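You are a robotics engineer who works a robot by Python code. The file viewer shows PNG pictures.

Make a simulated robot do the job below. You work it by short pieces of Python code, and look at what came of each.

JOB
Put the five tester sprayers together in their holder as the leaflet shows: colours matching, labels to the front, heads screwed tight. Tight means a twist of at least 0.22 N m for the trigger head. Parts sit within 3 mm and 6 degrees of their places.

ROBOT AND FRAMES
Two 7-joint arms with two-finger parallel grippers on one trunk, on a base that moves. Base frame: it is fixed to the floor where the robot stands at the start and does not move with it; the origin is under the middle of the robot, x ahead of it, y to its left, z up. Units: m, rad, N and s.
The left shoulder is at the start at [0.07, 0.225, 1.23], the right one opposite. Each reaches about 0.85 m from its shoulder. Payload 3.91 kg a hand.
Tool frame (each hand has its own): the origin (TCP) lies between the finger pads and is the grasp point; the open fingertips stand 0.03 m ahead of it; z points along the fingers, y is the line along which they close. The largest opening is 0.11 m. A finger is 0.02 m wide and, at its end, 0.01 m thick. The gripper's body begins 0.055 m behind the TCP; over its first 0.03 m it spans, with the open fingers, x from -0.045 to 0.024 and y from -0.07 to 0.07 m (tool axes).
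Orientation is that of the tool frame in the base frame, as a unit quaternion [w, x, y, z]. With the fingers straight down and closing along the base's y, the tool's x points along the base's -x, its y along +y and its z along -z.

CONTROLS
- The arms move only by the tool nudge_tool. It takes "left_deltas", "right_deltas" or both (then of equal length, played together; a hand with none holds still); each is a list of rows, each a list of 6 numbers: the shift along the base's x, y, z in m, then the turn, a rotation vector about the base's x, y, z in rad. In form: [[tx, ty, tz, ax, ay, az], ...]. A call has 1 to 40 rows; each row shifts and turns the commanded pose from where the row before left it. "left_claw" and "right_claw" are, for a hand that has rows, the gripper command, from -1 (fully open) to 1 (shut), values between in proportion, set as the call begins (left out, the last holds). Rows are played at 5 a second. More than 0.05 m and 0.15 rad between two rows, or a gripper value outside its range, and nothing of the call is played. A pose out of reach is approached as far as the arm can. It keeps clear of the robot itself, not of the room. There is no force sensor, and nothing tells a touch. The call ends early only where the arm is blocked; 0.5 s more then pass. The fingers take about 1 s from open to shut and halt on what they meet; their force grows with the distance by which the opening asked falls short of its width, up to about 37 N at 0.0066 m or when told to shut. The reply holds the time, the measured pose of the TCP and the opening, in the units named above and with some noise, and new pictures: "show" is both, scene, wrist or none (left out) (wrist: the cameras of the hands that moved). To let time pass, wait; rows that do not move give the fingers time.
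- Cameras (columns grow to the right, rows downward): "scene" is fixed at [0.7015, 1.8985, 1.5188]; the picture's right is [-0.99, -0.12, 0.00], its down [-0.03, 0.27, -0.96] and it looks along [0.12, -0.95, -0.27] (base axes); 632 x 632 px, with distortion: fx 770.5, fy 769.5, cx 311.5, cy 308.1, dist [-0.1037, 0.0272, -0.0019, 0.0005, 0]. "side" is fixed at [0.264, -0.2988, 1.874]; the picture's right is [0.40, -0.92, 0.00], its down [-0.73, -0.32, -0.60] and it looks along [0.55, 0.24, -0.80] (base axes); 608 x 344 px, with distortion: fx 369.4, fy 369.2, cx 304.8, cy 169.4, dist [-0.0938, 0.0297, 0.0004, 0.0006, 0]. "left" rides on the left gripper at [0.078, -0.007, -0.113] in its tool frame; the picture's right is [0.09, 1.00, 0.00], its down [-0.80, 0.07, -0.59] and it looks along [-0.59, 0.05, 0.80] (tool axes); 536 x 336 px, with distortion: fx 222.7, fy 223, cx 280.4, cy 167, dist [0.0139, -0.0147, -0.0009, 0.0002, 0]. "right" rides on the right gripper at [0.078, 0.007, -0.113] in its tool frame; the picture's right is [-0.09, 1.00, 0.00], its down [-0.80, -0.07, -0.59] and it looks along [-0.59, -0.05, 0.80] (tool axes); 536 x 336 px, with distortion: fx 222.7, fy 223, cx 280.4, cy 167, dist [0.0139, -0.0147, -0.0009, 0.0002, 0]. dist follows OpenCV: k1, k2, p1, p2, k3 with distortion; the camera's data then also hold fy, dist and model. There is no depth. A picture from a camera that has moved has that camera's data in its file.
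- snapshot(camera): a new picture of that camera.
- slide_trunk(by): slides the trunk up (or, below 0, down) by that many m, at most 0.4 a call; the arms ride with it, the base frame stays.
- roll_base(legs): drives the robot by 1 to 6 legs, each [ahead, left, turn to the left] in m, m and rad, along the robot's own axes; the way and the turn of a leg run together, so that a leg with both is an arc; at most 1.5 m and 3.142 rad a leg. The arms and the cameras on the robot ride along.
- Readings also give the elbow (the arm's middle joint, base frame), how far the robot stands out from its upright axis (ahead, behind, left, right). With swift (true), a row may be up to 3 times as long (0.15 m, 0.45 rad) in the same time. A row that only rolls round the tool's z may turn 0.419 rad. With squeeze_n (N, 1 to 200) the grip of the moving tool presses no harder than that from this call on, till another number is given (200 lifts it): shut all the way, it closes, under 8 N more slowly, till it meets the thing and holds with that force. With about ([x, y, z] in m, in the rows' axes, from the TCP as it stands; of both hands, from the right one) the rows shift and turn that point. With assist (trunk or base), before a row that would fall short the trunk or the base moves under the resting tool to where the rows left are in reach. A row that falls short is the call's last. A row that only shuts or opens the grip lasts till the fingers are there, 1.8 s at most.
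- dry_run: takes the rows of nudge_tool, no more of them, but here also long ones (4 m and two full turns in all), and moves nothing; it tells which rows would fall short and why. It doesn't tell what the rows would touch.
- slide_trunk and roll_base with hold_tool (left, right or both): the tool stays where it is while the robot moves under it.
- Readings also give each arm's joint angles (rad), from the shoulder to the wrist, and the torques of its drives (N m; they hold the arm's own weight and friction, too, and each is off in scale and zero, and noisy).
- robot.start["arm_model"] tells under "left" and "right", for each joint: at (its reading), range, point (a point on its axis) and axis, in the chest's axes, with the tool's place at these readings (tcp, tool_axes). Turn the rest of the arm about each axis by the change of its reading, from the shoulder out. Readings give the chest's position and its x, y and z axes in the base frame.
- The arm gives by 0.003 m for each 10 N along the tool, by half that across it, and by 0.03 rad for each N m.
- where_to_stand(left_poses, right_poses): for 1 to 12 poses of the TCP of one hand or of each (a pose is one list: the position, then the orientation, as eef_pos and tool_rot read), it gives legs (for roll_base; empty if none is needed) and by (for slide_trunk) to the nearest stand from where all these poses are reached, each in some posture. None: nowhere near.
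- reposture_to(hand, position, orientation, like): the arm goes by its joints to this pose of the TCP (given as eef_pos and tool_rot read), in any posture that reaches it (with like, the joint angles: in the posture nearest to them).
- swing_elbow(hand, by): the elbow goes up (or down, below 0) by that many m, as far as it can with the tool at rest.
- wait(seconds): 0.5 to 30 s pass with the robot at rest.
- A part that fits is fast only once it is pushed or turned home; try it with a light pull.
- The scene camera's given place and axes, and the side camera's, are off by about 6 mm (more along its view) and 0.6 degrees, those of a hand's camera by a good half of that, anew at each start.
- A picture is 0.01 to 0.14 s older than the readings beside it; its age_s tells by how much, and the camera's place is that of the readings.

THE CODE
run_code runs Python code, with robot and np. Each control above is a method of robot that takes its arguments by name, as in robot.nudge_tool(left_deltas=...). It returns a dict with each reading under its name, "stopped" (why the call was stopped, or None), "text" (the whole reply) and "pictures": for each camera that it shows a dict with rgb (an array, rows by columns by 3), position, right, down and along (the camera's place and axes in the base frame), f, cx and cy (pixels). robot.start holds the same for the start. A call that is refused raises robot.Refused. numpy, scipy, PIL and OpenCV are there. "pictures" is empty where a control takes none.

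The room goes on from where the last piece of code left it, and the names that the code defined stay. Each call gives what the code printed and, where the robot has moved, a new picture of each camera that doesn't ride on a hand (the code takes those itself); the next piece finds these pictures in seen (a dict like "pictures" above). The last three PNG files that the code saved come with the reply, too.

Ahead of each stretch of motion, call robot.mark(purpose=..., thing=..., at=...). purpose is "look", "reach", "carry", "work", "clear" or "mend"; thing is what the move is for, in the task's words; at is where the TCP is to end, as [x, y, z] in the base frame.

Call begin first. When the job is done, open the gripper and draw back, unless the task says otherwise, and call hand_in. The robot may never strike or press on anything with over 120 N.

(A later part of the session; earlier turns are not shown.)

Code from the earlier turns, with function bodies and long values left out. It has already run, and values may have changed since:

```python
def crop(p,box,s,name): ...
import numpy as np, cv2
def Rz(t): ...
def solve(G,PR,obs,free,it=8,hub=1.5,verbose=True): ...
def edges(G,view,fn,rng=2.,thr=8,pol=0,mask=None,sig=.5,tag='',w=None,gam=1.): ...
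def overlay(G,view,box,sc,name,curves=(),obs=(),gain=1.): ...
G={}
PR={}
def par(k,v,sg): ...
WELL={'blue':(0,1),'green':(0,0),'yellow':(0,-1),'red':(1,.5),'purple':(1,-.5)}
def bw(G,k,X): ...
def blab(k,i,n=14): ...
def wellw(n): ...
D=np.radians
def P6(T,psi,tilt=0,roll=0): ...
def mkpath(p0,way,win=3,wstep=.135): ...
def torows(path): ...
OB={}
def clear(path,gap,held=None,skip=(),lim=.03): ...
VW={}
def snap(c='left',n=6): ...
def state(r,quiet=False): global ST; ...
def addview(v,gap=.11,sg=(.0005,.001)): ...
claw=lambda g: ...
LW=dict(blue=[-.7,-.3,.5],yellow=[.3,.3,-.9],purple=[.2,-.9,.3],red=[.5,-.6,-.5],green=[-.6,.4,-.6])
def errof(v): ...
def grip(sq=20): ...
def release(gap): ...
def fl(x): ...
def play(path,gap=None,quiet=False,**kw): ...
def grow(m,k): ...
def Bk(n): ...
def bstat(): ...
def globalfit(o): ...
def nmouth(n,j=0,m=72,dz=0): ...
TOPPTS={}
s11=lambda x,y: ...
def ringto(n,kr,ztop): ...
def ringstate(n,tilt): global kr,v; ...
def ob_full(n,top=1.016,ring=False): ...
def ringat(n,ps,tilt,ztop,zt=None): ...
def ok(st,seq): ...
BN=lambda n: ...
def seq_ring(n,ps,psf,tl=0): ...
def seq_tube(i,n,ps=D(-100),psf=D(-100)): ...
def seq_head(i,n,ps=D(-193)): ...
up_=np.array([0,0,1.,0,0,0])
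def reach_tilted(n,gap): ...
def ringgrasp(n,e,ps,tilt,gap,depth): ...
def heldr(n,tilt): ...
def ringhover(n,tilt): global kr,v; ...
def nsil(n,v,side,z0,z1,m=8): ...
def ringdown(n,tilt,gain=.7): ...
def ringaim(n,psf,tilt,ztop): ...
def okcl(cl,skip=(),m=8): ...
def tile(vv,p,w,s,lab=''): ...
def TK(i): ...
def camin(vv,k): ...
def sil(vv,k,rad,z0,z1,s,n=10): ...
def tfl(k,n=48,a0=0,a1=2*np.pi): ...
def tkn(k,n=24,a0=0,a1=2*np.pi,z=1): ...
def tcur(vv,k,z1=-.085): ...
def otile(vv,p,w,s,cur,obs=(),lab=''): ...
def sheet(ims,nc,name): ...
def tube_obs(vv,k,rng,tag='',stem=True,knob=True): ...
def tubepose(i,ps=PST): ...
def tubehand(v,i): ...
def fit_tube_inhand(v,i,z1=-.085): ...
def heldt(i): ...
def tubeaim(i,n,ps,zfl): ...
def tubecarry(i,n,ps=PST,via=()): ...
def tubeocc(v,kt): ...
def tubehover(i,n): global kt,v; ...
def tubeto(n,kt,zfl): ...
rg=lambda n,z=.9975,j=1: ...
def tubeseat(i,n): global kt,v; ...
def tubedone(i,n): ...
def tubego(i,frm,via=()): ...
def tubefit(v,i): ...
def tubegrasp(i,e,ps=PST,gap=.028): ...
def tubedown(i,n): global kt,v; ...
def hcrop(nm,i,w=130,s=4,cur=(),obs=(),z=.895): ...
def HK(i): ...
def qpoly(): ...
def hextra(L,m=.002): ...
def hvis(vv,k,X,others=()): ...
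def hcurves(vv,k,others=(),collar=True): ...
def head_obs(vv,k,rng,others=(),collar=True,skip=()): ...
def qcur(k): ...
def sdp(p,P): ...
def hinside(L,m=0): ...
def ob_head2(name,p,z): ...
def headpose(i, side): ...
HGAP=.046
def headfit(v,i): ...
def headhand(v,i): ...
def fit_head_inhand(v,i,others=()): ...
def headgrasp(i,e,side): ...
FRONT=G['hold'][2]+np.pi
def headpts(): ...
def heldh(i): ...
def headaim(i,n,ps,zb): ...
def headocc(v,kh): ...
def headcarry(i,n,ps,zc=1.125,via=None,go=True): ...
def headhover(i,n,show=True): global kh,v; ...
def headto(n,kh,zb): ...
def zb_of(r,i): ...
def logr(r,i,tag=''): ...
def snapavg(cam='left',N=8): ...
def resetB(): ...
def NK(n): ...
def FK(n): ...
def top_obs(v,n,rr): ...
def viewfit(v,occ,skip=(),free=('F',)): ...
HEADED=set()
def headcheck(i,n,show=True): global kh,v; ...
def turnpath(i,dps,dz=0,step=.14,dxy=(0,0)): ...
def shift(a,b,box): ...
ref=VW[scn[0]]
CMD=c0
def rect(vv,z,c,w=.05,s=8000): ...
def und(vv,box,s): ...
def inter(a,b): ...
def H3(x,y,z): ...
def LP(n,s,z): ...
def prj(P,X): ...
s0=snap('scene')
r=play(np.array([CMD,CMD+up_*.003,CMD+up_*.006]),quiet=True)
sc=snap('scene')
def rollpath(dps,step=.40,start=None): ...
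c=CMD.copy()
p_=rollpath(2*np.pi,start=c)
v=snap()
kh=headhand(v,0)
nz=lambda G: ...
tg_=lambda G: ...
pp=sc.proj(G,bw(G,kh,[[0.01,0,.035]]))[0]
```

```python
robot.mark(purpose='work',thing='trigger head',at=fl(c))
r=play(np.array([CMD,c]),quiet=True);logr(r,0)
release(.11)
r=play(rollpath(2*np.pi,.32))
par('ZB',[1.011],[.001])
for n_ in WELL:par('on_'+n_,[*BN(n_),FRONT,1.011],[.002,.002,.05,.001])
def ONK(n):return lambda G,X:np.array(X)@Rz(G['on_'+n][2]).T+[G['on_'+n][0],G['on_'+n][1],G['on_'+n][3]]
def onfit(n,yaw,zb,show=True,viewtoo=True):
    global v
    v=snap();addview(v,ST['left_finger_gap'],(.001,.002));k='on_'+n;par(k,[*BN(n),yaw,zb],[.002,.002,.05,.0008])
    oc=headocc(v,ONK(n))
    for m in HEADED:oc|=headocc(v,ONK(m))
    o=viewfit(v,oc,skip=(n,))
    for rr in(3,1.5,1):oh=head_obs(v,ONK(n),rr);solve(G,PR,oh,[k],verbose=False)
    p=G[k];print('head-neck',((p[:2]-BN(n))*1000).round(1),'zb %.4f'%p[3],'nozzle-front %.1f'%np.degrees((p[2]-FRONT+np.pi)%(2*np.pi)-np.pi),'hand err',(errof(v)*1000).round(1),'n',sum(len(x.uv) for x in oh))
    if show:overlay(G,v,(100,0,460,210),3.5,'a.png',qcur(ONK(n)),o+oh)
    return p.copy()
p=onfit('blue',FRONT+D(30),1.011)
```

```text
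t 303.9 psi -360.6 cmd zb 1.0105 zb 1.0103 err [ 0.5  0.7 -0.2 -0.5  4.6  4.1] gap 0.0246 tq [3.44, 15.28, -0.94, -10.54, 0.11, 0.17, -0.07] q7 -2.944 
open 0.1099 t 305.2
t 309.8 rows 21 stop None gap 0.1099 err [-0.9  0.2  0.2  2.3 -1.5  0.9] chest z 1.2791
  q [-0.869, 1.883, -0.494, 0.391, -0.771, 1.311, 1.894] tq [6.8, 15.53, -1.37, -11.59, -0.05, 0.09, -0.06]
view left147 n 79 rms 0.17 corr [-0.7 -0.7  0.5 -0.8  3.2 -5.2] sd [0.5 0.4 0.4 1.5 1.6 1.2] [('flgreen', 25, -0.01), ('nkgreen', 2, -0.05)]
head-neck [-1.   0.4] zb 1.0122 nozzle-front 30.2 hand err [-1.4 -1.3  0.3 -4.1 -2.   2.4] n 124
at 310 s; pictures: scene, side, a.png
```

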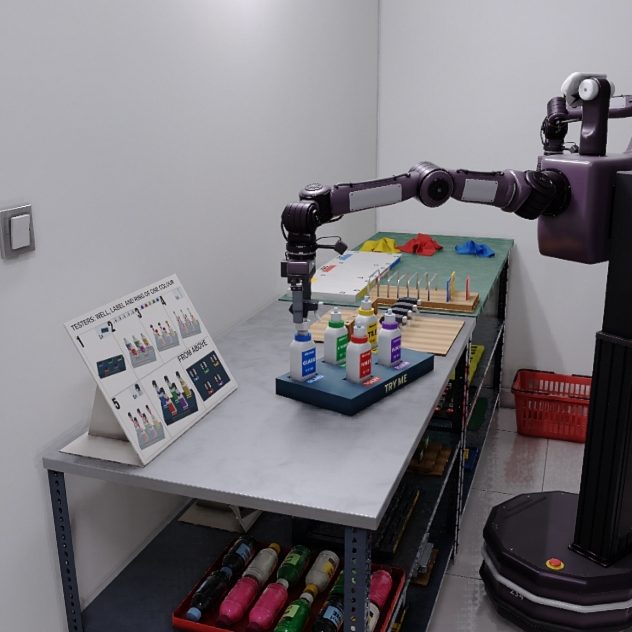

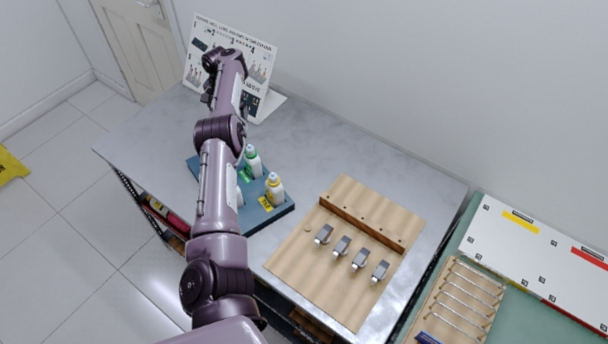

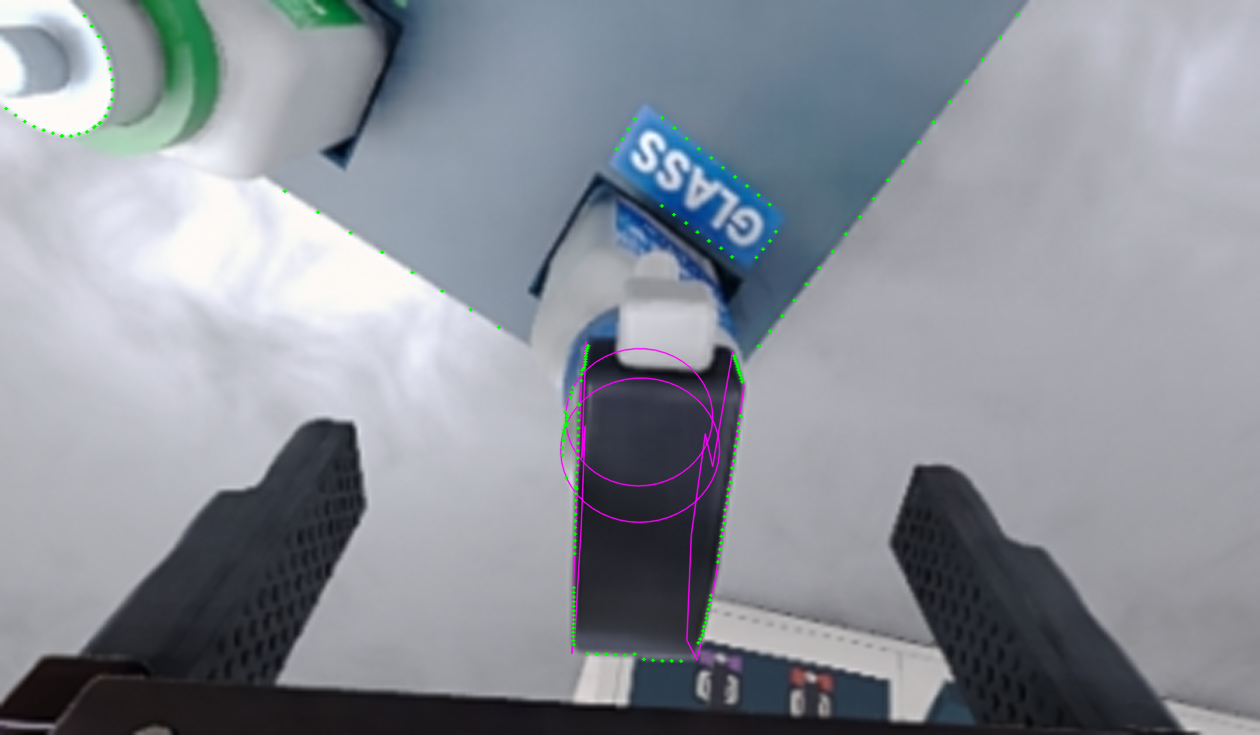

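```python
PITCH=.0031
def regrip(i,n,sq):
    global v,kh
    r=grip(sq);v=snap();addview(v,ST['left_finger_gap'],(.001,.002))
    k='ih%d'%i;PR[k]=(np.r_[0,.0003,G[k][2],0,0,0],np.array([.0015,.0003,.001,.004,.006,.005]));kh=headhand(v,i)
    for rr in(2.5,1.5,1):o=head_obs(v,kh,rr);solve(G,PR,o,[k],verbose=False)
    print(k,(G[k]*1000).round(1));return r
def tight(r):return r['left_joint torques'][6]<-.19 or (r['m']-CMD)[3]>.016 or r['left_finger_gap']>GAP0+.0008
robot.mark(purpose='work',thing='trigger head',at=fl(CMD))
r=regrip(0,'blue',14);GAP0=r['left_finger_gap'];TURNED=330
for k in range(8):
    r=play(turnpath(0,-D(45),-PITCH/8-(.0005 if k==0 else 0),.149),quiet=True);TURNED+=45;logr(r,0,str(TURNED))
    if tight(r):break
t=headcheck(0,'blue')
sc=VW[list(VW)[-1]];print('holder',shift(ref,sc,(378,372,440,400))/.455,shift(ref,sc,(272,372,288,398))/.455)
```

```text
gap 0.0319 t 315.4 [6.13, 16.15, -2.02, -11.53, 0.02, 0.09, -0.05]
ih0 [-0.5  0.4 62.9 -1.3  1.8  1.1]
375 t 317.6 psi -45.6 cmd zb 1.0105 zb 1.0104 err [-1.7  0.2 -0.2 -3.9 -3.   5.5] gap 0.0249 tq [5.11, 17.1, -0.62, -10.32, 0.14, 0.1, -0.03] q7 1.213 
420 t 319.7 psi -90.6 cmd zb 1.0101 zb 1.0099 err [-0.8  0.2 -0.2 -2.7 -1.4 -1.7] gap 0.0249 tq [5.22, 18.88, -0.72, -11.3, 0.13, 0.1, -0.02] q7 0.639 
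465 t 321.3 psi -135.6 cmd zb 1.0097 zb 1.0100 err [-1.4 -0.3  0.3 -1.3  0.5  0.1] gap 0.0249 tq [5.08, 20.22, -0.92, -11.13, 0.13, 0.0, -0.1] q7 0.12 
510 t 323.1 psi -180.6 cmd zb 1.0094 zb 1.0086 err [-0.7 -0.5 -0.8 -5.   3.3  0.1] gap 0.0249 tq [5.4, 18.5, -1.15, -10.55, 0.09, -0.17, -0.08] q7 -0.358 
555 t 324.7 psi -225.6 cmd zb 1.0090 zb 1.0093 err [-1.  -0.2  0.3 -1.8  4.2 -0.1] gap 0.0249 tq [4.34, 18.46, -0.51, -9.36, 0.16, -0.25, -0.06] q7 -0.841 
600 t 326.2 psi -270.6 cmd zb 1.0086 zb 1.0084 err [-0.9 -0.  -0.2  0.4  3.6  5.3] gap 0.0249 tq [3.85, 17.21, -0.66, -10.12, 0.26, -0.26, -0.1] q7 -1.443 
645 t 327.9 psi -315.6 cmd zb 1.0082 zb 1.0075 err [-0.7  0.1 -0.7 -4.4 -0.3  7.8] gap 0.0249 tq [4.64, 15.53, -0.91, -10.32, 0.21, -0.17, -0.05] q7 -2.206 
690 t 329.4 psi -360.6 cmd zb 1.0078 zb 1.0075 err [-0.9 -0.6 -0.3 -5.3 -3.7  2.5] gap 0.0249 tq [3.76, 14.2, 0.0, -9.84, 0.17, -0.12, -0.1] q7 -2.965 
view left149 n 84 rms 0.18 corr [-0.2  0.2 -0.3  0.  -1.9  5.5] sd [0.5 0.4 0.4 1.5 1.6 1.1] [('flgreen', 25, 0.0), ('nkgreen', 5, -0.07)]
collar-neck [-0.6 -0.7] bottom z 1.0085 lean [ 4.9 -2.7] nozzle-front 29.9
holder [0. 0.] [0. 0.]
at 329 s; pictures: scene, side, a.png, b.png
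```

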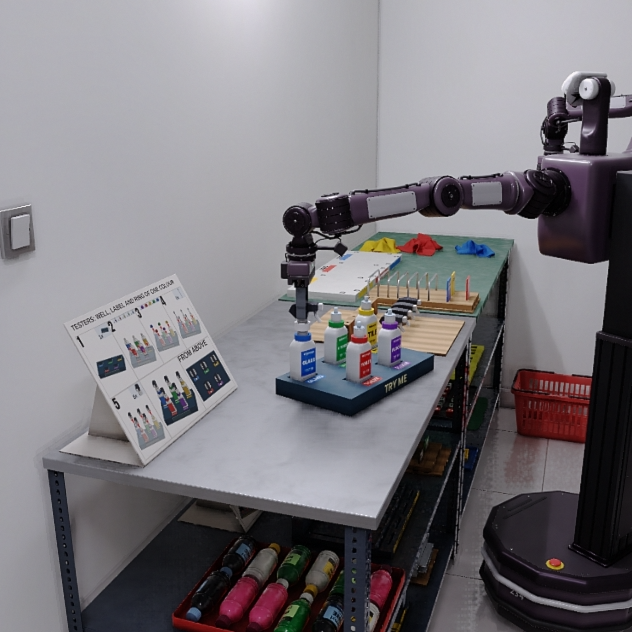

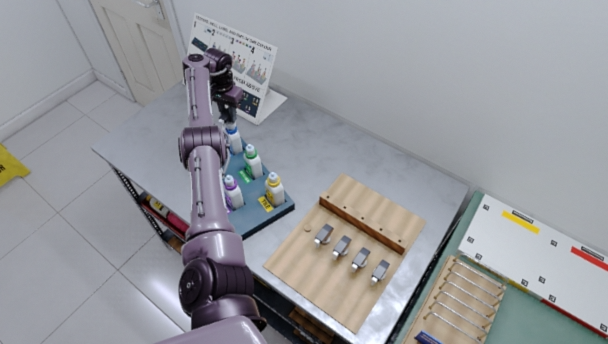

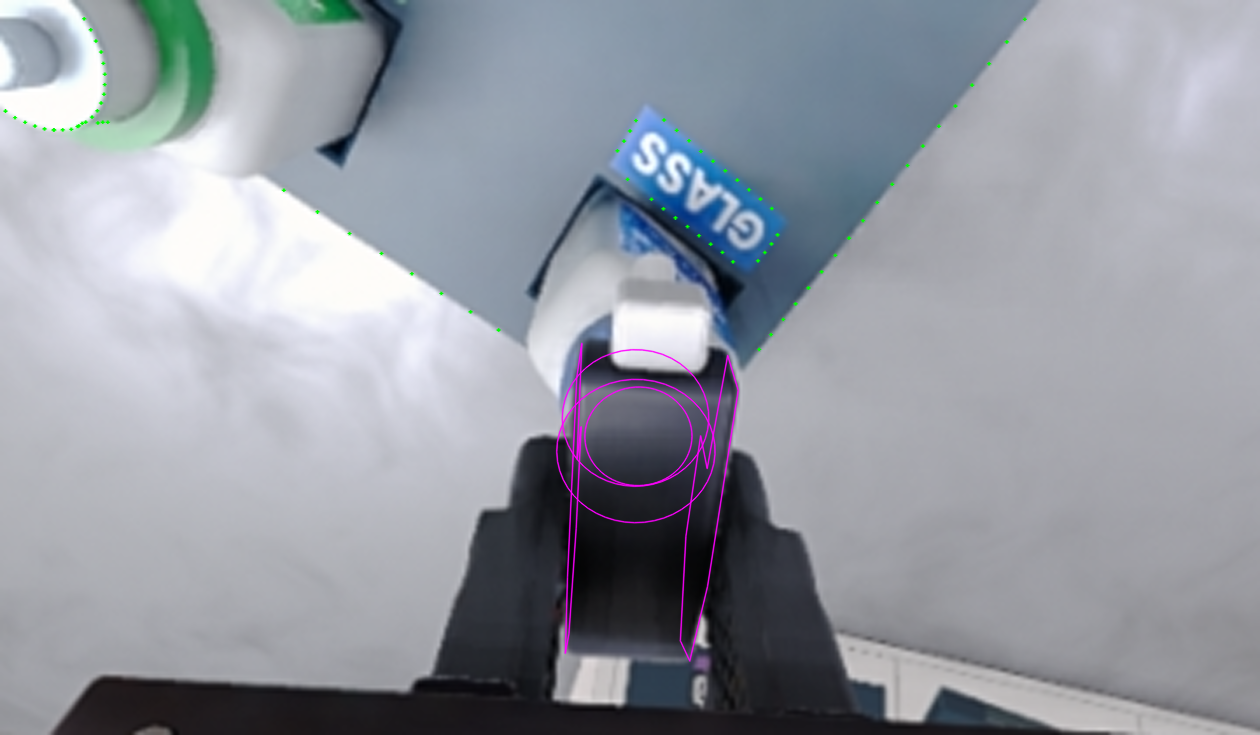

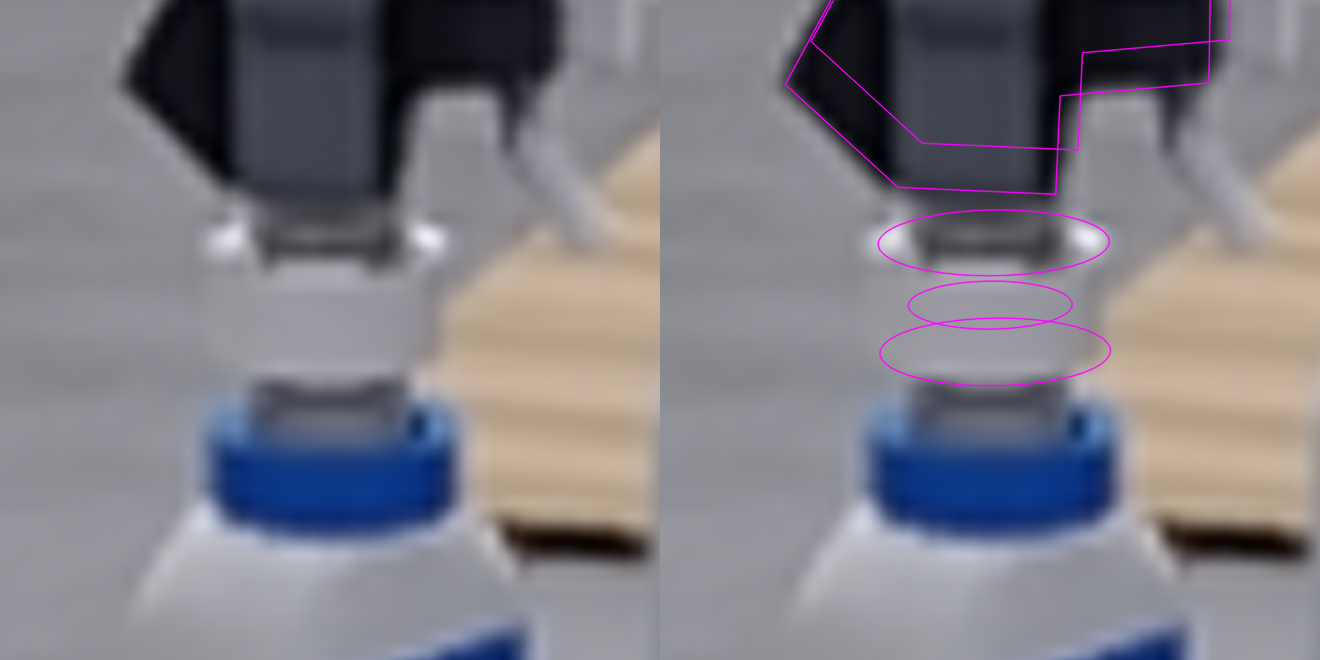

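```python
PITCH=.0030
def windback(i,n,dps=2*np.pi,step=.40,dz=0):
    c=CMD.copy();c[4:]=0
    release(.11)
    p_=rollpath(dps,step,c)
    if np.abs(c-CMD).max()>1e-6:p_=np.vstack([CMD,p_])
    r=play(p_,quiet=True);print('back t',r['time'],'err',((r['m']-CMD)*1000).round(1),'q',r['left_joint angles']);return r
def shut(sq=200):
    r=grip(sq)
    return r
robot.mark(purpose='work',thing='trigger head',at=fl(CMD))
r=windback(0,'blue');r=regrip(0,'blue',200);GAP0=r['left_finger_gap'];assert GAP0<.026
for k,a in enumerate([30,30,45,45,45,45,45,45,30]):
    r=play(turnpath(0,-D(a),-PITCH*a/360-(.0005 if k==0 else 0),.149),quiet=True,**({'squeeze_n':14} if k==0 else {}));TURNED+=a;logr(r,0,str(TURNED))
    if tight(r):break
t=headcheck(0,'blue')
sc=VW[list(VW)[-1]];print('holder',shift(ref,sc,(378,372,440,400))/.455,shift(ref,sc,(272,372,288,398))/.455)
```

```text
open 0.1101 t 331.1
back t 335.2 err [-1.4  0.1 -1.3 -0.3 -5.2  5.5] q [-0.852, 1.881, -0.508, 0.417, -0.74, 1.29, 1.923]
gap 0.0244 t 336.7 [5.78, 14.82, -1.27, -10.35, 0.11, 0.1, -0.08]
ih0 [-1.   0.5 61.6 -0.5 -1.   2.9]
720 t 337.8 psi -30.6 cmd zb 1.0084 zb 1.0079 err [-0.9 -0.8 -0.5 -3.6 -4.3  0.6] gap 0.0246 tq [5.8, 16.72, -1.03, -9.28, 0.19, 0.09, -0.06] q7 1.477 
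750 t 338.9 psi -60.6 cmd zb 1.0081 zb 1.0078 err [-1.9 -0.3 -0.3 -4.2 -2.9  1.9] gap 0.0246 tq [5.47, 17.98, -0.95, -9.97, 0.15, 0.0, -0.12] q7 1.059 
795 t 340.4 psi -105.6 cmd zb 1.0077 zb 1.0063 err [-1.7 -0.1 -1.4 -3.7  0.8 -3.6] gap 0.0246 tq [5.63, 19.02, -0.68, -9.47, 0.43, -0.03, -0.1] q7 0.522 
840 t 341.8 psi -150.6 cmd zb 1.0074 zb 1.0063 err [-1.9 -0.8 -1.1  4.1  2.6 -7.6] gap 0.0246 tq [5.0, 18.0, 0.71, -9.44, 0.64, -0.03, -0.11] q7 0.033 
885 t 343.4 psi -195.6 cmd zb 1.0070 zb 1.0053 err [-1.8 -0.8 -1.7 -3.3  6.6  0. ] gap 0.0246 tq [4.96, 17.63, -1.37, -8.57, 0.26, -0.42, -0.07] q7 -0.454 
930 t 345.0 psi -240.6 cmd zb 1.0066 zb 1.0062 err [-2.  -0.4 -0.4 -4.3  5.7  4.7] gap 0.0246 tq [3.92, 16.99, -0.97, -8.86, 0.38, -0.16, -0.04] q7 -0.99 
975 t 346.6 psi -285.6 cmd zb 1.0062 zb 1.0050 err [-1.5 -0.5 -1.2 -5.9  5.3  4.4] gap 0.0246 tq [4.72, 14.54, -0.12, -8.62, 0.45, -0.52, -0.06] q7 -1.677 
1020 t 348.1 psi -330.6 cmd zb 1.0059 zb 1.0042 err [-0.5 -0.3 -1.6 -4.2 -0.9  6.1] gap 0.0246 tq [4.3, 14.04, -0.31, -9.09, 0.23, -0.07, -0.06] q7 -2.47 
1050 t 349.2 psi -360.6 cmd zb 1.0056 zb 1.0042 err [-1.3 -0.9 -1.4  1.5 -2.7  7. ] gap 0.0246 tq [3.06, 14.22, -1.31, -9.09, 0.23, 0.07, -0.1] q7 -2.964 
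view left152 n 83 rms 0.23 corr [-0.9  0.5 -0.5 -1.4 -2.7 10.7] sd [0.5 0.4 0.4 1.5 1.6 1.2] [('flgreen', 23, 0.0), ('nkgreen', 6, -0.1)]
collar-neck [-0.7 -0.7] bottom z 1.0057 lean [ 1.4 -2.3] nozzle-front 30.4
holder [0. 0.] [0. 0.]
at 349 s; pictures: scene, side, a.png, b.png
```

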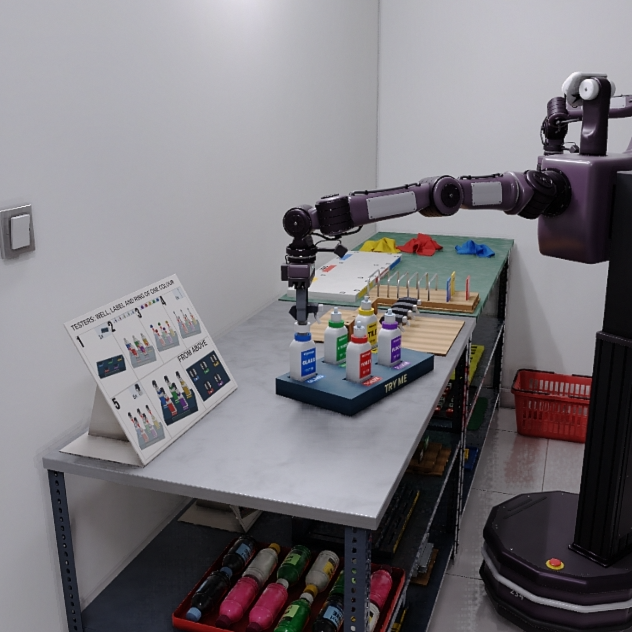

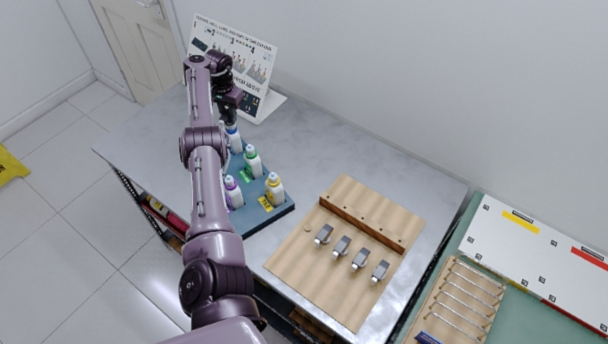

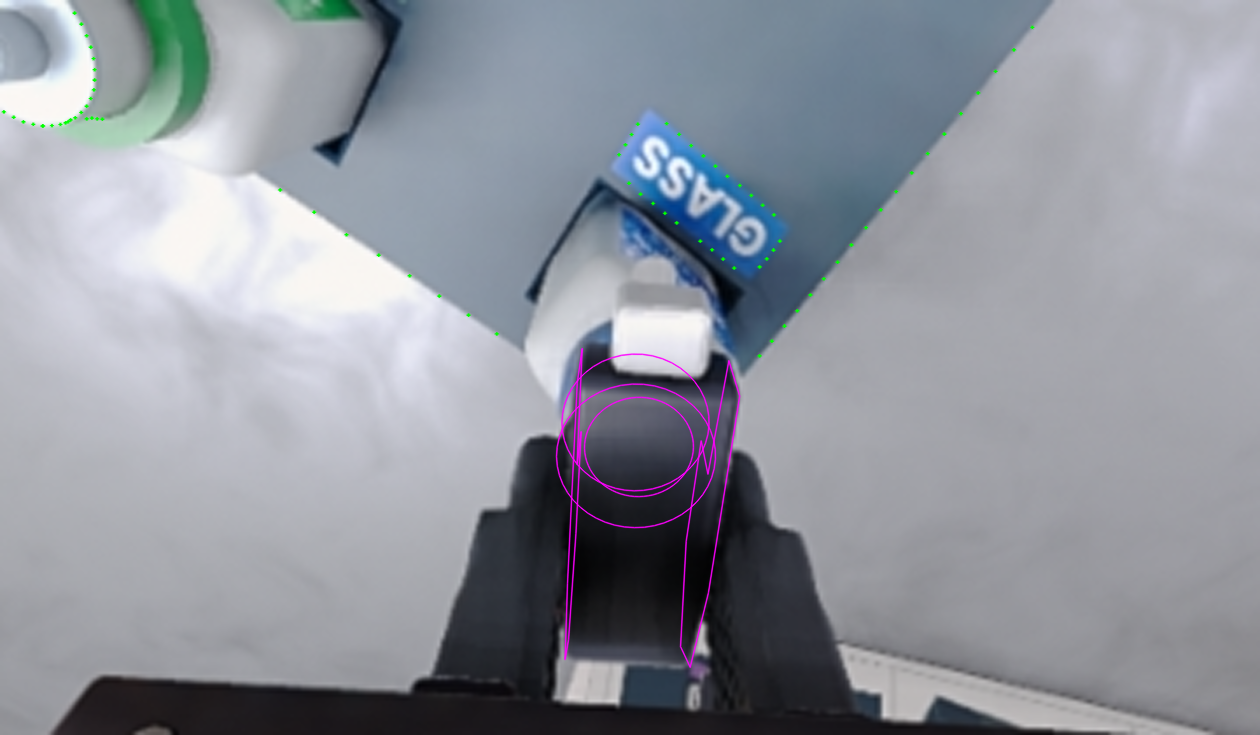

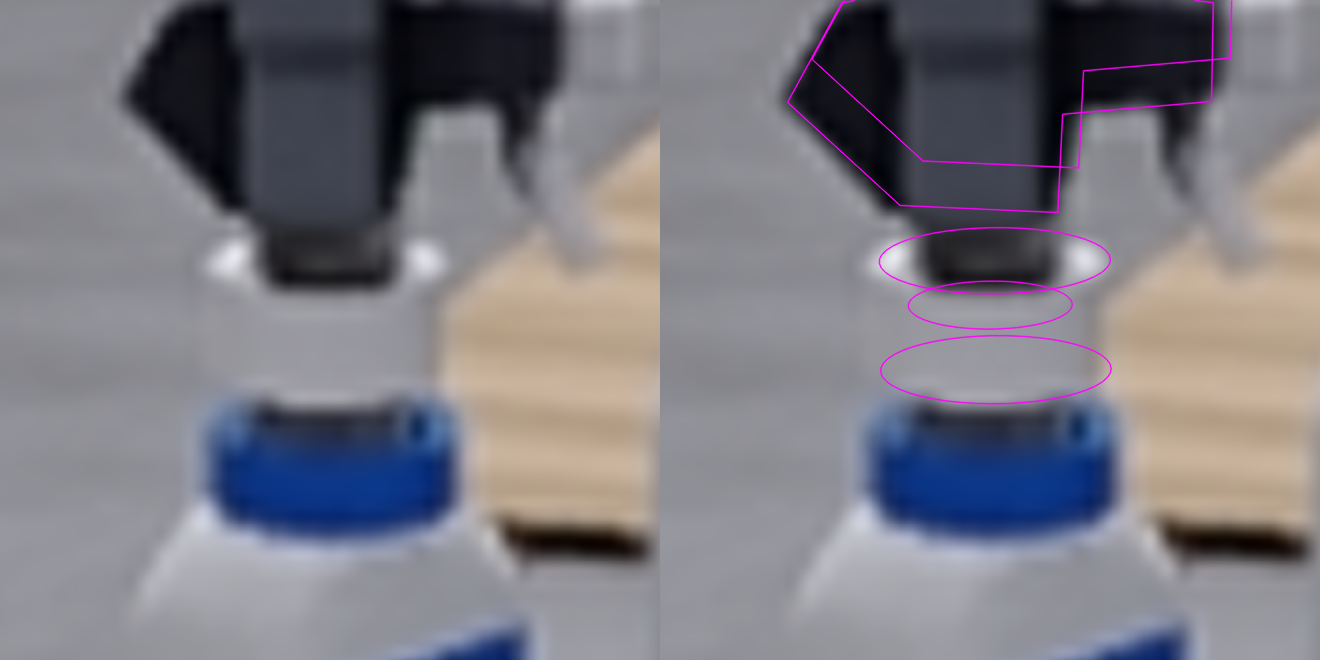

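```python
def windback(i,n,dps=2*np.pi,step=.40,sh=(0,0,0)):
    c=CMD.copy();c[4:]=0;c[:3]+=sh
    release(.11)
    p_=rollpath(dps,step,c)
    if np.abs(c-CMD).max()>1e-6:p_=np.vstack([CMD,p_])
    r=play(p_,quiet=True);print('back t',r['time'],'err',((r['m']-CMD)*1000).round(1),'q',r['left_joint angles']);return r
robot.mark(purpose='work',thing='trigger head',at=fl(CMD))
r=windback(0,'blue',sh=(.001,0,.0025));G['ih0'][2]=.0635;r=regrip(0,'blue',200);GAP0=r['left_finger_gap'];assert GAP0<.026
for k,a in enumerate([30,30,45,45,45,45,45,45,30]):
    r=play(turnpath(0,-D(a),-PITCH*a/360,.149),quiet=True,**({'squeeze_n':14} if k==0 else {}));TURNED+=a;logr(r,0,str(TURNED))
    if tight(r):break
t=headcheck(0,'blue')
sc=VW[list(VW)[-1]];print('holder',shift(ref,sc,(378,372,440,400))/.455,shift(ref,sc,(272,372,288,398))/.455)
```

```text
open 0.1097 t 350.6
back t 354.8 err [-1.8  0.6 -2.9 -3.2 -4.8  2.3] q [-0.859, 1.876, -0.508, 0.417, -0.702, 1.293, 1.953]
gap 0.0241 t 356.5 [6.17, 15.39, -0.62, -11.48, 0.25, 0.2, -0.04]
ih0 [ 0.   0.5 61.4 -1.5 -0.6  2.6]
1080 t 357.7 psi -30.6 cmd zb 1.0081 zb 1.0042 err [-1.6  0.9 -3.9 -1.2 -2.6  3.5] gap 0.0246 tq [5.65, 17.07, -0.69, -11.02, 0.27, 0.33, -0.06] q7 1.494 
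1110 t 359.0 psi -60.6 cmd zb 1.0079 zb 1.0044 err [-0.9  0.1 -3.5 17.4 -4.   1.1] gap 0.0259 tq [6.37, 19.15, -1.08, -10.31, 0.64, 0.01, -0.54] q7 1.093 
view left155 n 213 rms 0.19 corr [-0.5  0.5 -0.3  0.  -0.3  0.7] sd [0.2 0.2 0.2 0.7 0.7 0.5] [('flgreen', 32, 0.05), ('nkgreen', 8, 0.04), ('nkgreen', 5, -0.28), ('flyellow', 14, 0.05), ('nkyellow', 8, -0.07), ('flred', 25, -0.03), ('nkred', 8, 0.17)]
collar-neck [-0.1  0.5] bottom z 1.0051 lean [-1.8 -4.3] nozzle-front -29.2
holder [0. 0.] [0. 0.]
at 359 s; pictures: scene, side, a.png, b.png
```

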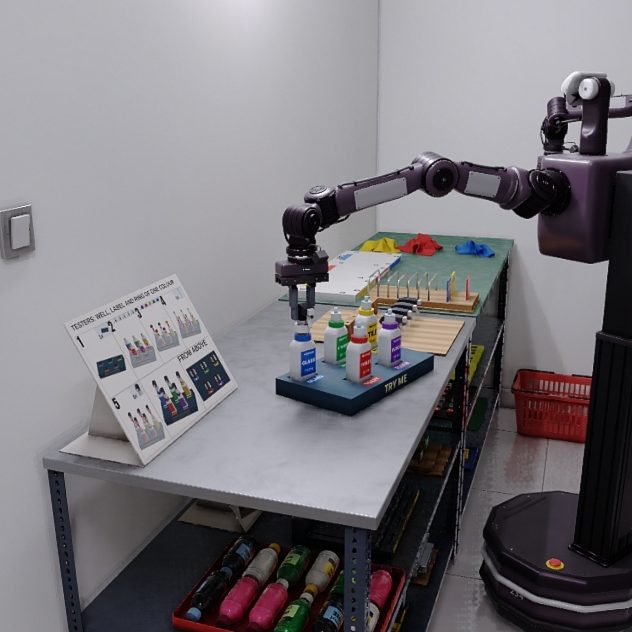

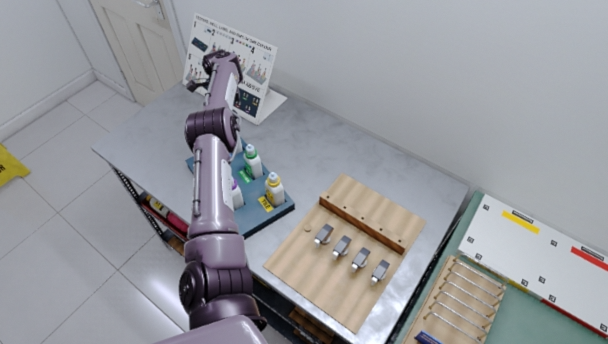

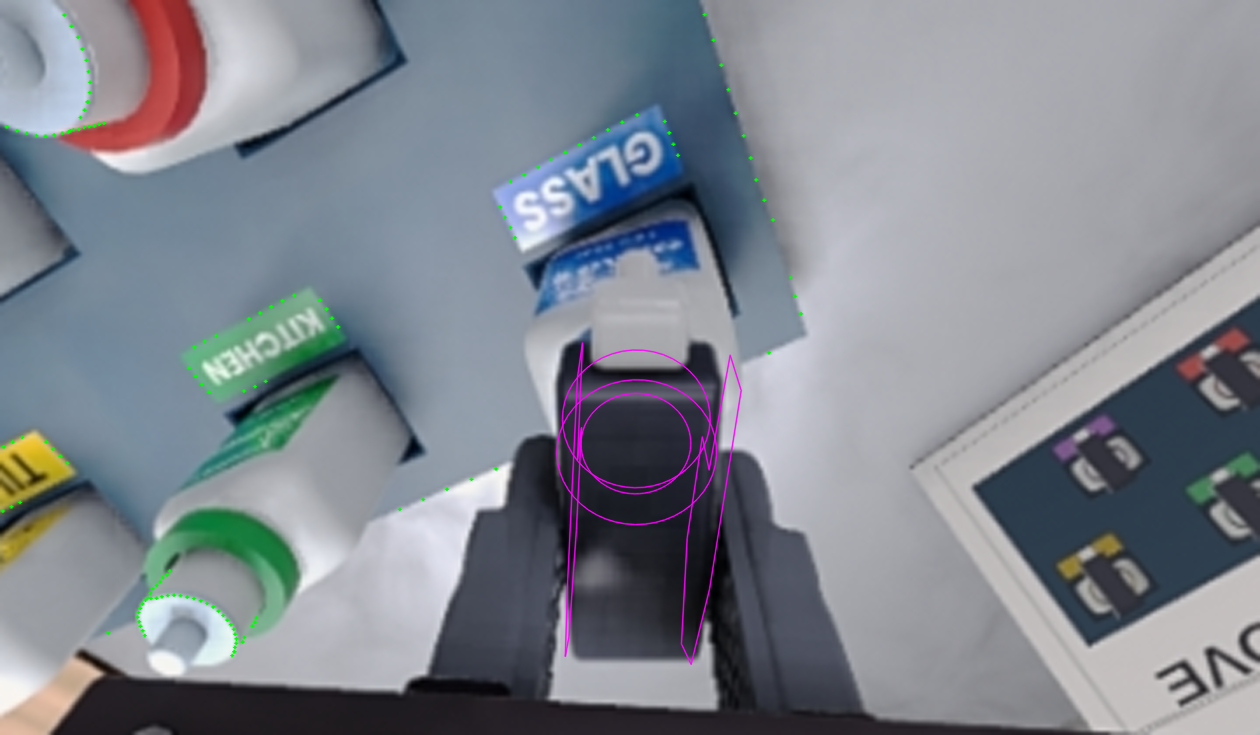

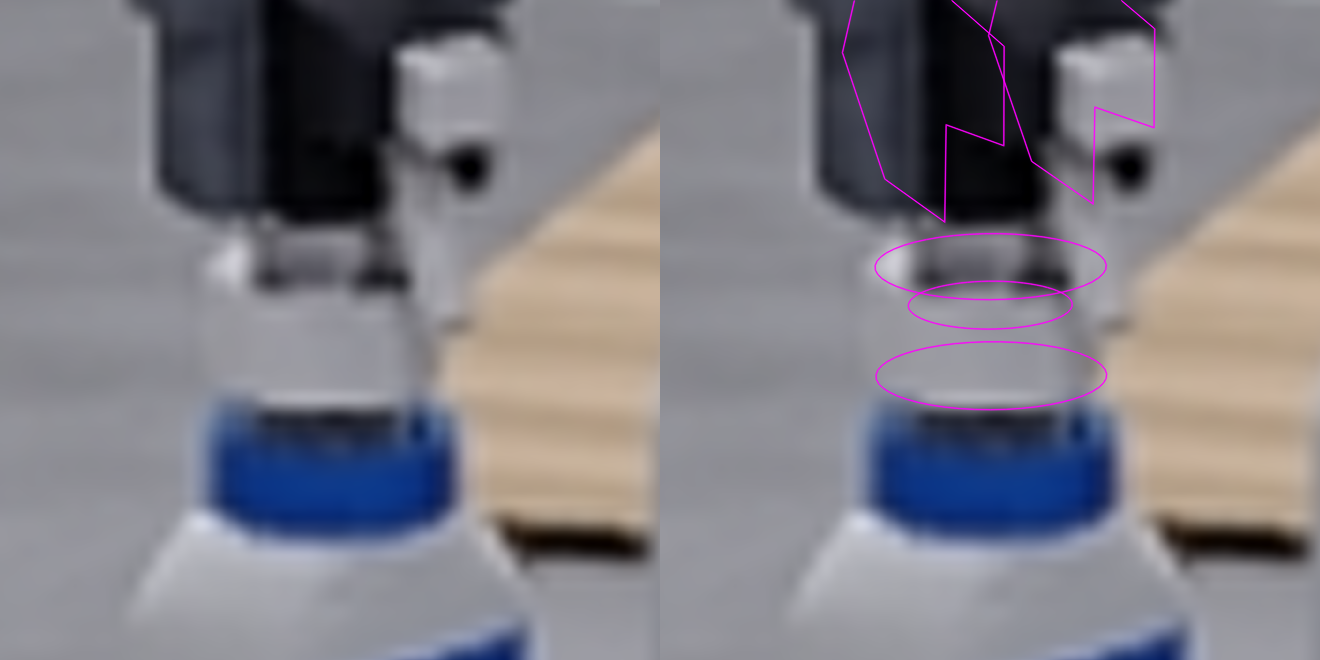

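```python
def onyaw(v,n,yaw0,zb=1.005,span=10):
    k='on_'+n;best=None
    for y in np.arange(-span,span+1,2.):
        par(k,[*BN(n),yaw0+D(y),zb],[.0015,.0015,.05,.0008])
        for rr in(2,1):oh=head_obs(v,ONK(n),rr);solve(G,PR,oh,[k],it=3,verbose=False)
        sc_=sum(int((np.abs(x.res(G))<.5).sum()) for x in oh)
        if best is None or sc_>best[0]:best=(sc_,G[k].copy(),oh)
    G[k]=best[1];p=G[k];print(n,'head-neck',((p[:2]-BN(n))*1000).round(1),'zb %.4f'%p[3],'nozzle-front %.1f'%np.degrees((p[2]-FRONT+np.pi)%(2*np.pi)-np.pi),'inliers',best[0]);return best[2]
def botyaw(v,n,occ):
    f0=v.free.copy();v.free=f0&~grow(occ,2);p0=G['B_'+n].copy();k='B_'+n;best=None
    for y in(-6,-3,0,3):
        G[k]=p0.copy();G[k][2]=FRONT+D(y);PR[k]=(G[k].copy(),np.array([.001,.001,.1,1e-4]))
        for rr in(2,1.5,1):
            o=sum([edges(G,v,blab(Bk(n),i),rng=rr,tag='lab'+n,sig=1.,thr=8,w=LW[n]) for i in range(4)],[]);solve(G,PR,o,[k],it=3,verbose=False)
        sc_=sum(int((np.abs(x.res(G))<.5).sum()) for x in o)
        if best is None or sc_>best[0]:best=(sc_,G[k].copy(),o)
    v.free=f0;print(n,'bottle yaw %.1f'%np.degrees((best[1][2]-FRONT+np.pi)%(2*np.pi)-np.pi),'shift',((best[1][:2]-wellw(n)[:2])*1000).round(1),best[0]);G[k]=p0;G[k][2]=best[1][2];return best[2]
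oh=onyaw(v,'blue',FRONT-D(21));ob=botyaw(v,'blue',headocc(v,ONK('blue')))
overlay(G,v,(220,30,350,200),7,'a.png',qcur(ONK('blue'))[:2]+[blab(Bk('blue'),i) for i in range(4)],oh+ob)
for nm,y in(('left152',30),('left149',30),('left142',30),('left132',0)):
    vv=VW[nm];botyaw(vv,'blue',headocc(vv,headhand(vv,0)))
```

```text
blue head-neck [-0.8  0.6] zb 1.0056 nozzle-front -24.7 inliers 45
blue bottle yaw -8.6 shift [-0.6  0.6] 38
blue bottle yaw -6.2 shift [-1.1 -0.4] 20
blue bottle yaw -6.5 shift [-1.2 -0.5] 22
blue bottle yaw -3.7 shift [-1.4 -0.5] 25
blue bottle yaw -0.3 shift [-1.7 -0.1] 42
at 359 s; pictures: a.png
```

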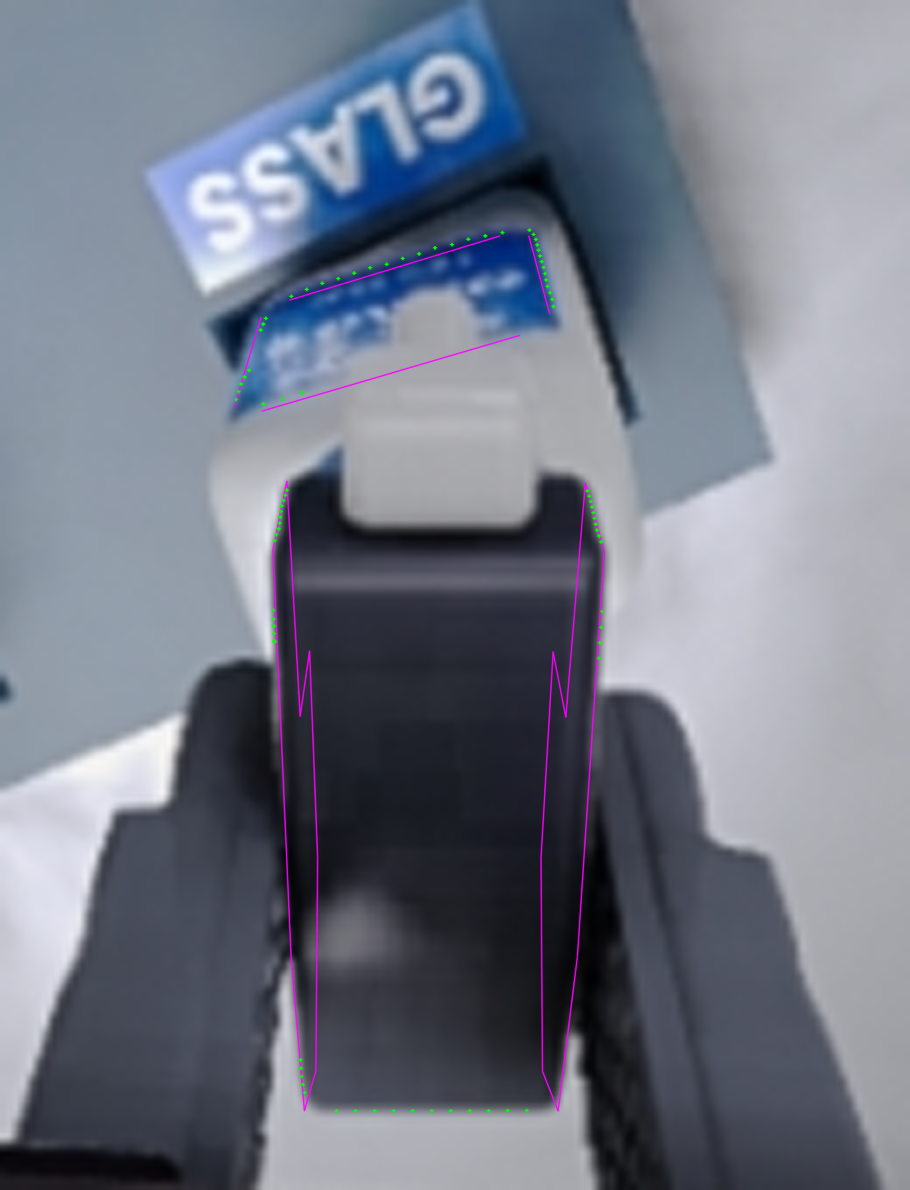

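```python
CMD[:3]+=[-.0012,.0003,-.0033]
robot.mark(purpose='work',thing='trigger head',at=fl(CMD))
r=play(turnpath(0,D(14.3),0,.09),quiet=True);logr(r,0)
v=snap();addview(v,ST['left_finger_gap'],(.001,.002));kh=headhand(v,0);o=viewfit(v,headocc(v,kh),skip=('blue',))
oh=onyaw(v,'blue',FRONT-D(16),span=4);ob=botyaw(v,'blue',headocc(v,ONK('blue')))
overlay(G,v,(220,30,350,200),6,'a.png',qcur(ONK('blue'))[:2]+[blab(Bk('blue'),i) for i in range(4)],oh+ob)
```

```text
t 360.1 psi -46.3 cmd zb 1.0046 zb 1.0040 err [-1.  -1.  -0.6 -6.1 -5.1  5.6] gap 0.0248 tq [4.98, 18.72, -0.93, -11.12, 0.18, 0.16, 0.0] q7 1.253 
view left157 n 181 rms 0.18 corr [-0.1  0.7 -0.4  1.7 -0.5 -0.1] sd [0.3 0.3 0.2 1.  0.8 0.5] [('flgreen', 39, 0.0), ('nkgreen', 5, 0.11), ('flyellow', 25, 0.06), ('nkyellow', 4, -0.1), ('nkyellow', 8, 0.06)]
blue head-neck [-1.1  0.2] zb 1.0048 nozzle-front -15.2 inliers 45
blue bottle yaw -0.4 shift [-1.8  0.3] 43
at 360 s; pictures: scene, side, a.png
```

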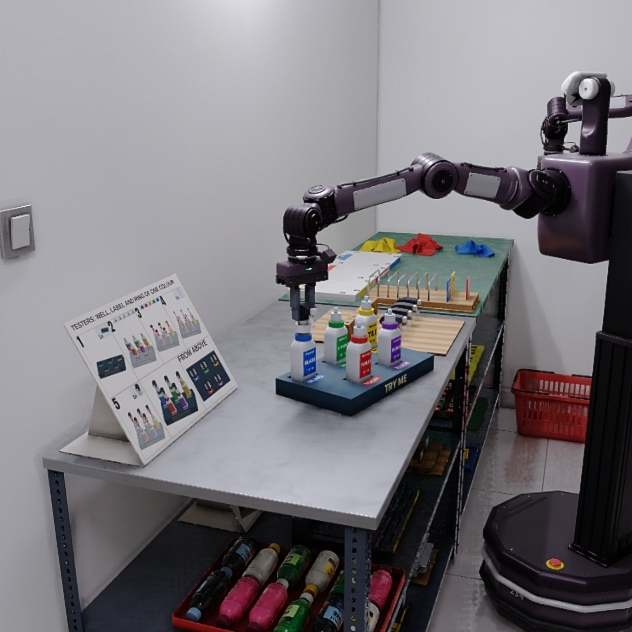

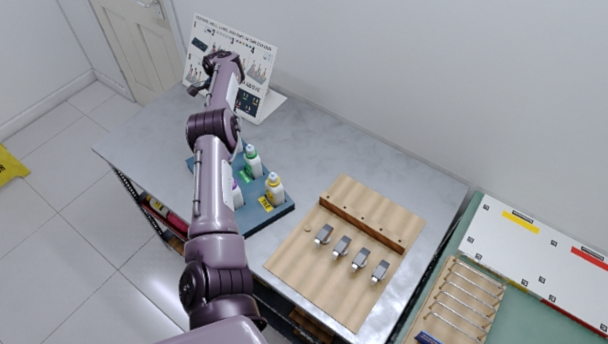

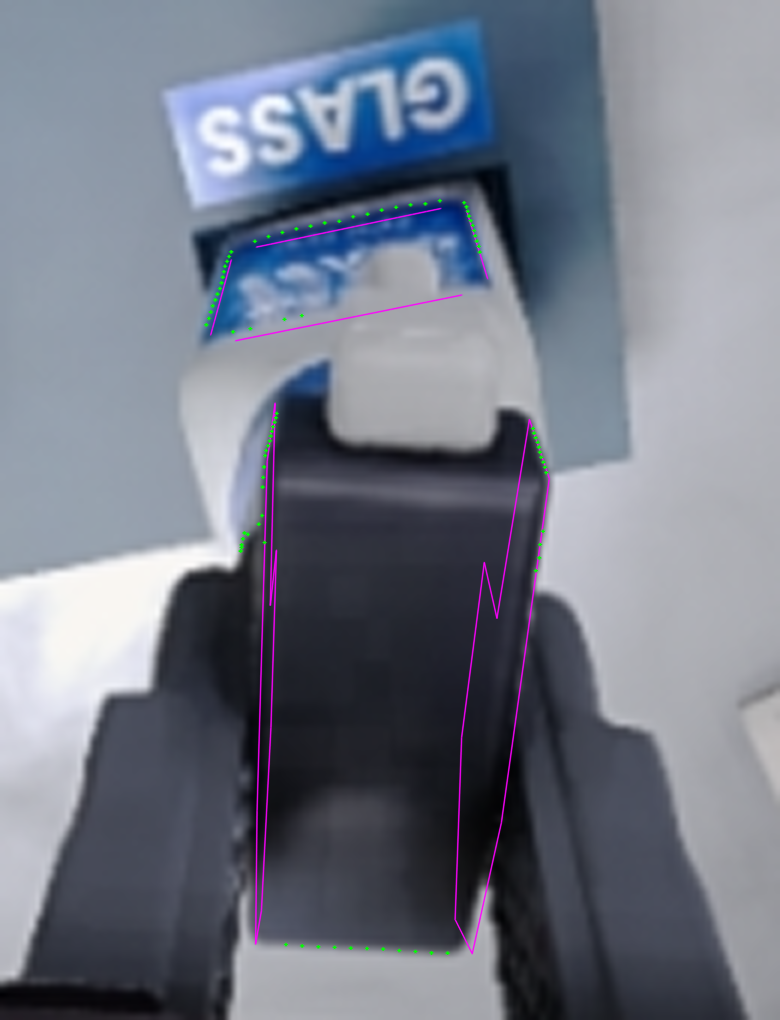

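```python
HEADED.add('blue');ONP={'blue':G['on_blue'].copy()};ob_head2('Hblue',G['on_blue'][:3],1.005);TOPPTS['blue']=[bw(G,ONK('blue'),headpts())]
def rng_test(n,i,ps0):
    g=headpose(i,1);w=P6(np.r_[BN(n),1.075],ps0,0)
    pre=[CMD+up_*.05,np.r_[g[:2],1.12,g[3:]],g,np.r_[g[:2],1.12,g[3:]],w+up_*.05,w]
    out=[]
    for a in(-330,-345,-360,-375,-390,-405):
        seq=pre+[np.r_[w[:3],w[3]+(D(a)-w[3])*f,0,0] for f in np.linspace(.125,1,8)]
        t=robot.dry_run(left_deltas=torows(np.vstack([CMD]+seq)))['text'];out.append((a,'every' in t))
    return out
for n_,i in(('red',1),('purple',2),('green',3),('yellow',3)):print(n_,rng_test(n_,i,D(-17)))
```

```text
red [(-330, True), (-345, True), (-360, True), (-375, False), (-390, False), (-405, False)]
purple [(-330, False), (-345, False), (-360, False), (-375, False), (-390, False), (-405, False)]
green [(-330, True), (-345, True), (-360, True), (-375, True), (-390, False), (-405, False)]
yellow [(-330, True), (-345, False), (-360, False), (-375, False), (-390, False), (-405, False)]
at 360 s; pictures: scene, side
```

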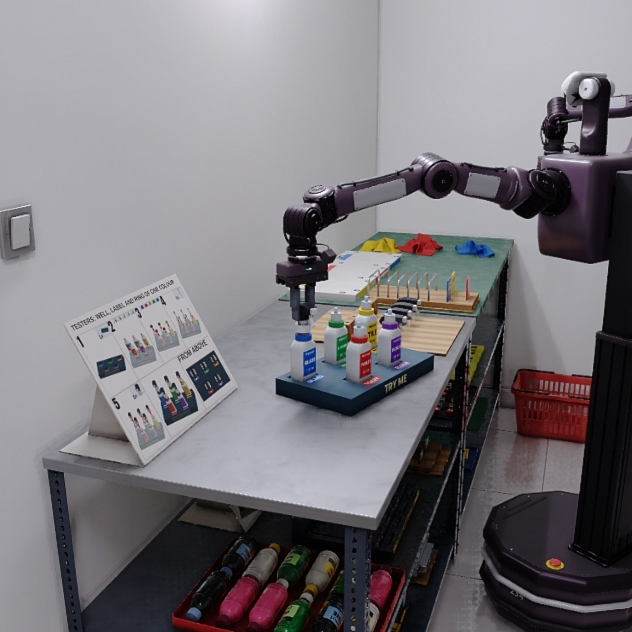

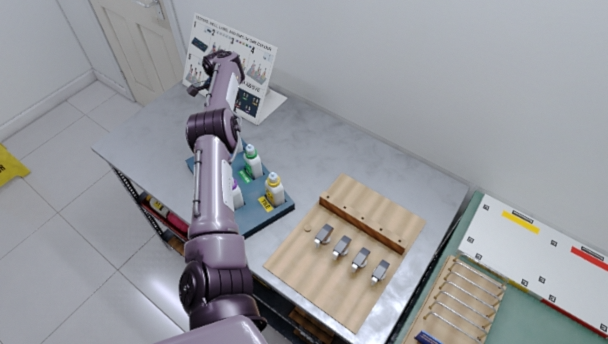

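```python
def headgo(i,frm,side=1,via=None,go=True):
    g=headpose(i,side);hv=g+up_*.045
    a=CMD+up_*.045;u=(hv-CMD)[:2];L=np.linalg.norm(u);u=u/L;dps=hv[3]-CMD[3]
    b=CMD.copy();b[:2]+=u*.04;b[2]=1.135;b[3]+=dps*.1
    s=(CMD[1]+.035)/-u[1];c=CMD.copy();c[:2]+=u*min(s,L-.03);c[2]=1.10 if frm not in('yellow',) else 1.12;c[3]+=dps*.7
    d=hv.copy();d[2]+=.03;d[:2]-=u*.004
    path=mkpath(CMD,[(a,.018),(b,.035)]+(via or [])+[(c,.046),(d,.04),(hv,.018)])
    cl=clear(path,HGAP);print(len(path),cl)
    if not go:return path
    t=robot.dry_run(left_deltas=torows(np.vstack([path,g])))['text'];assert 'every' in t,t
    okcl(cl,('H'+frm,'H%d'%i),11)
    robot.mark(purpose='clear',thing='trigger head',at=fl(a));r=robot.nudge_tool(left_deltas=[[0]*6],left_claw=claw(HGAP),squeeze_n=200);state(r,True);print('open',r['left_finger_gap'])
    robot.mark(purpose='reach',thing='trigger head',at=fl(hv))
    r=play(path,HGAP)
    v=snap();addview(v,ST['left_finger_gap'],(.001,.002))
    e,o=headfit(v,i)
    overlay(G,v,(130,0,400,210),3.5,'a.png',qcur(HK(i))+(qcur(HK(i+1)) if i<4 else []),o);return v,e
v,e=headgo(1,'blue')
crop(snap('scene').rgb,(275,285,420,400),8,'b.png')
```

```text
19 {'H1': 17, 'H2': 22, 'Bblue': 12, 'Hblue': 9}
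open 0.0457
t 365.5 rows 18 stop None gap 0.0457 err [ 0.5 -1.7 -0.2 -2.9 -3.7 -2.3] chest z 1.2789
  q [-0.321, 1.84, -0.002, 1.981, -1.164, 0.108, 2.632] tq [10.09, 11.68, 6.77, -1.53, -0.04, 0.18, -0.08]
hh1 [ 745.6 -156.4 2913.5] err [ 0.8 -2.  -0.7 -4.5 -4.1 -3.2] n 231 rms 0.26
at 366 s; pictures: scene, side, a.png, b.png
```

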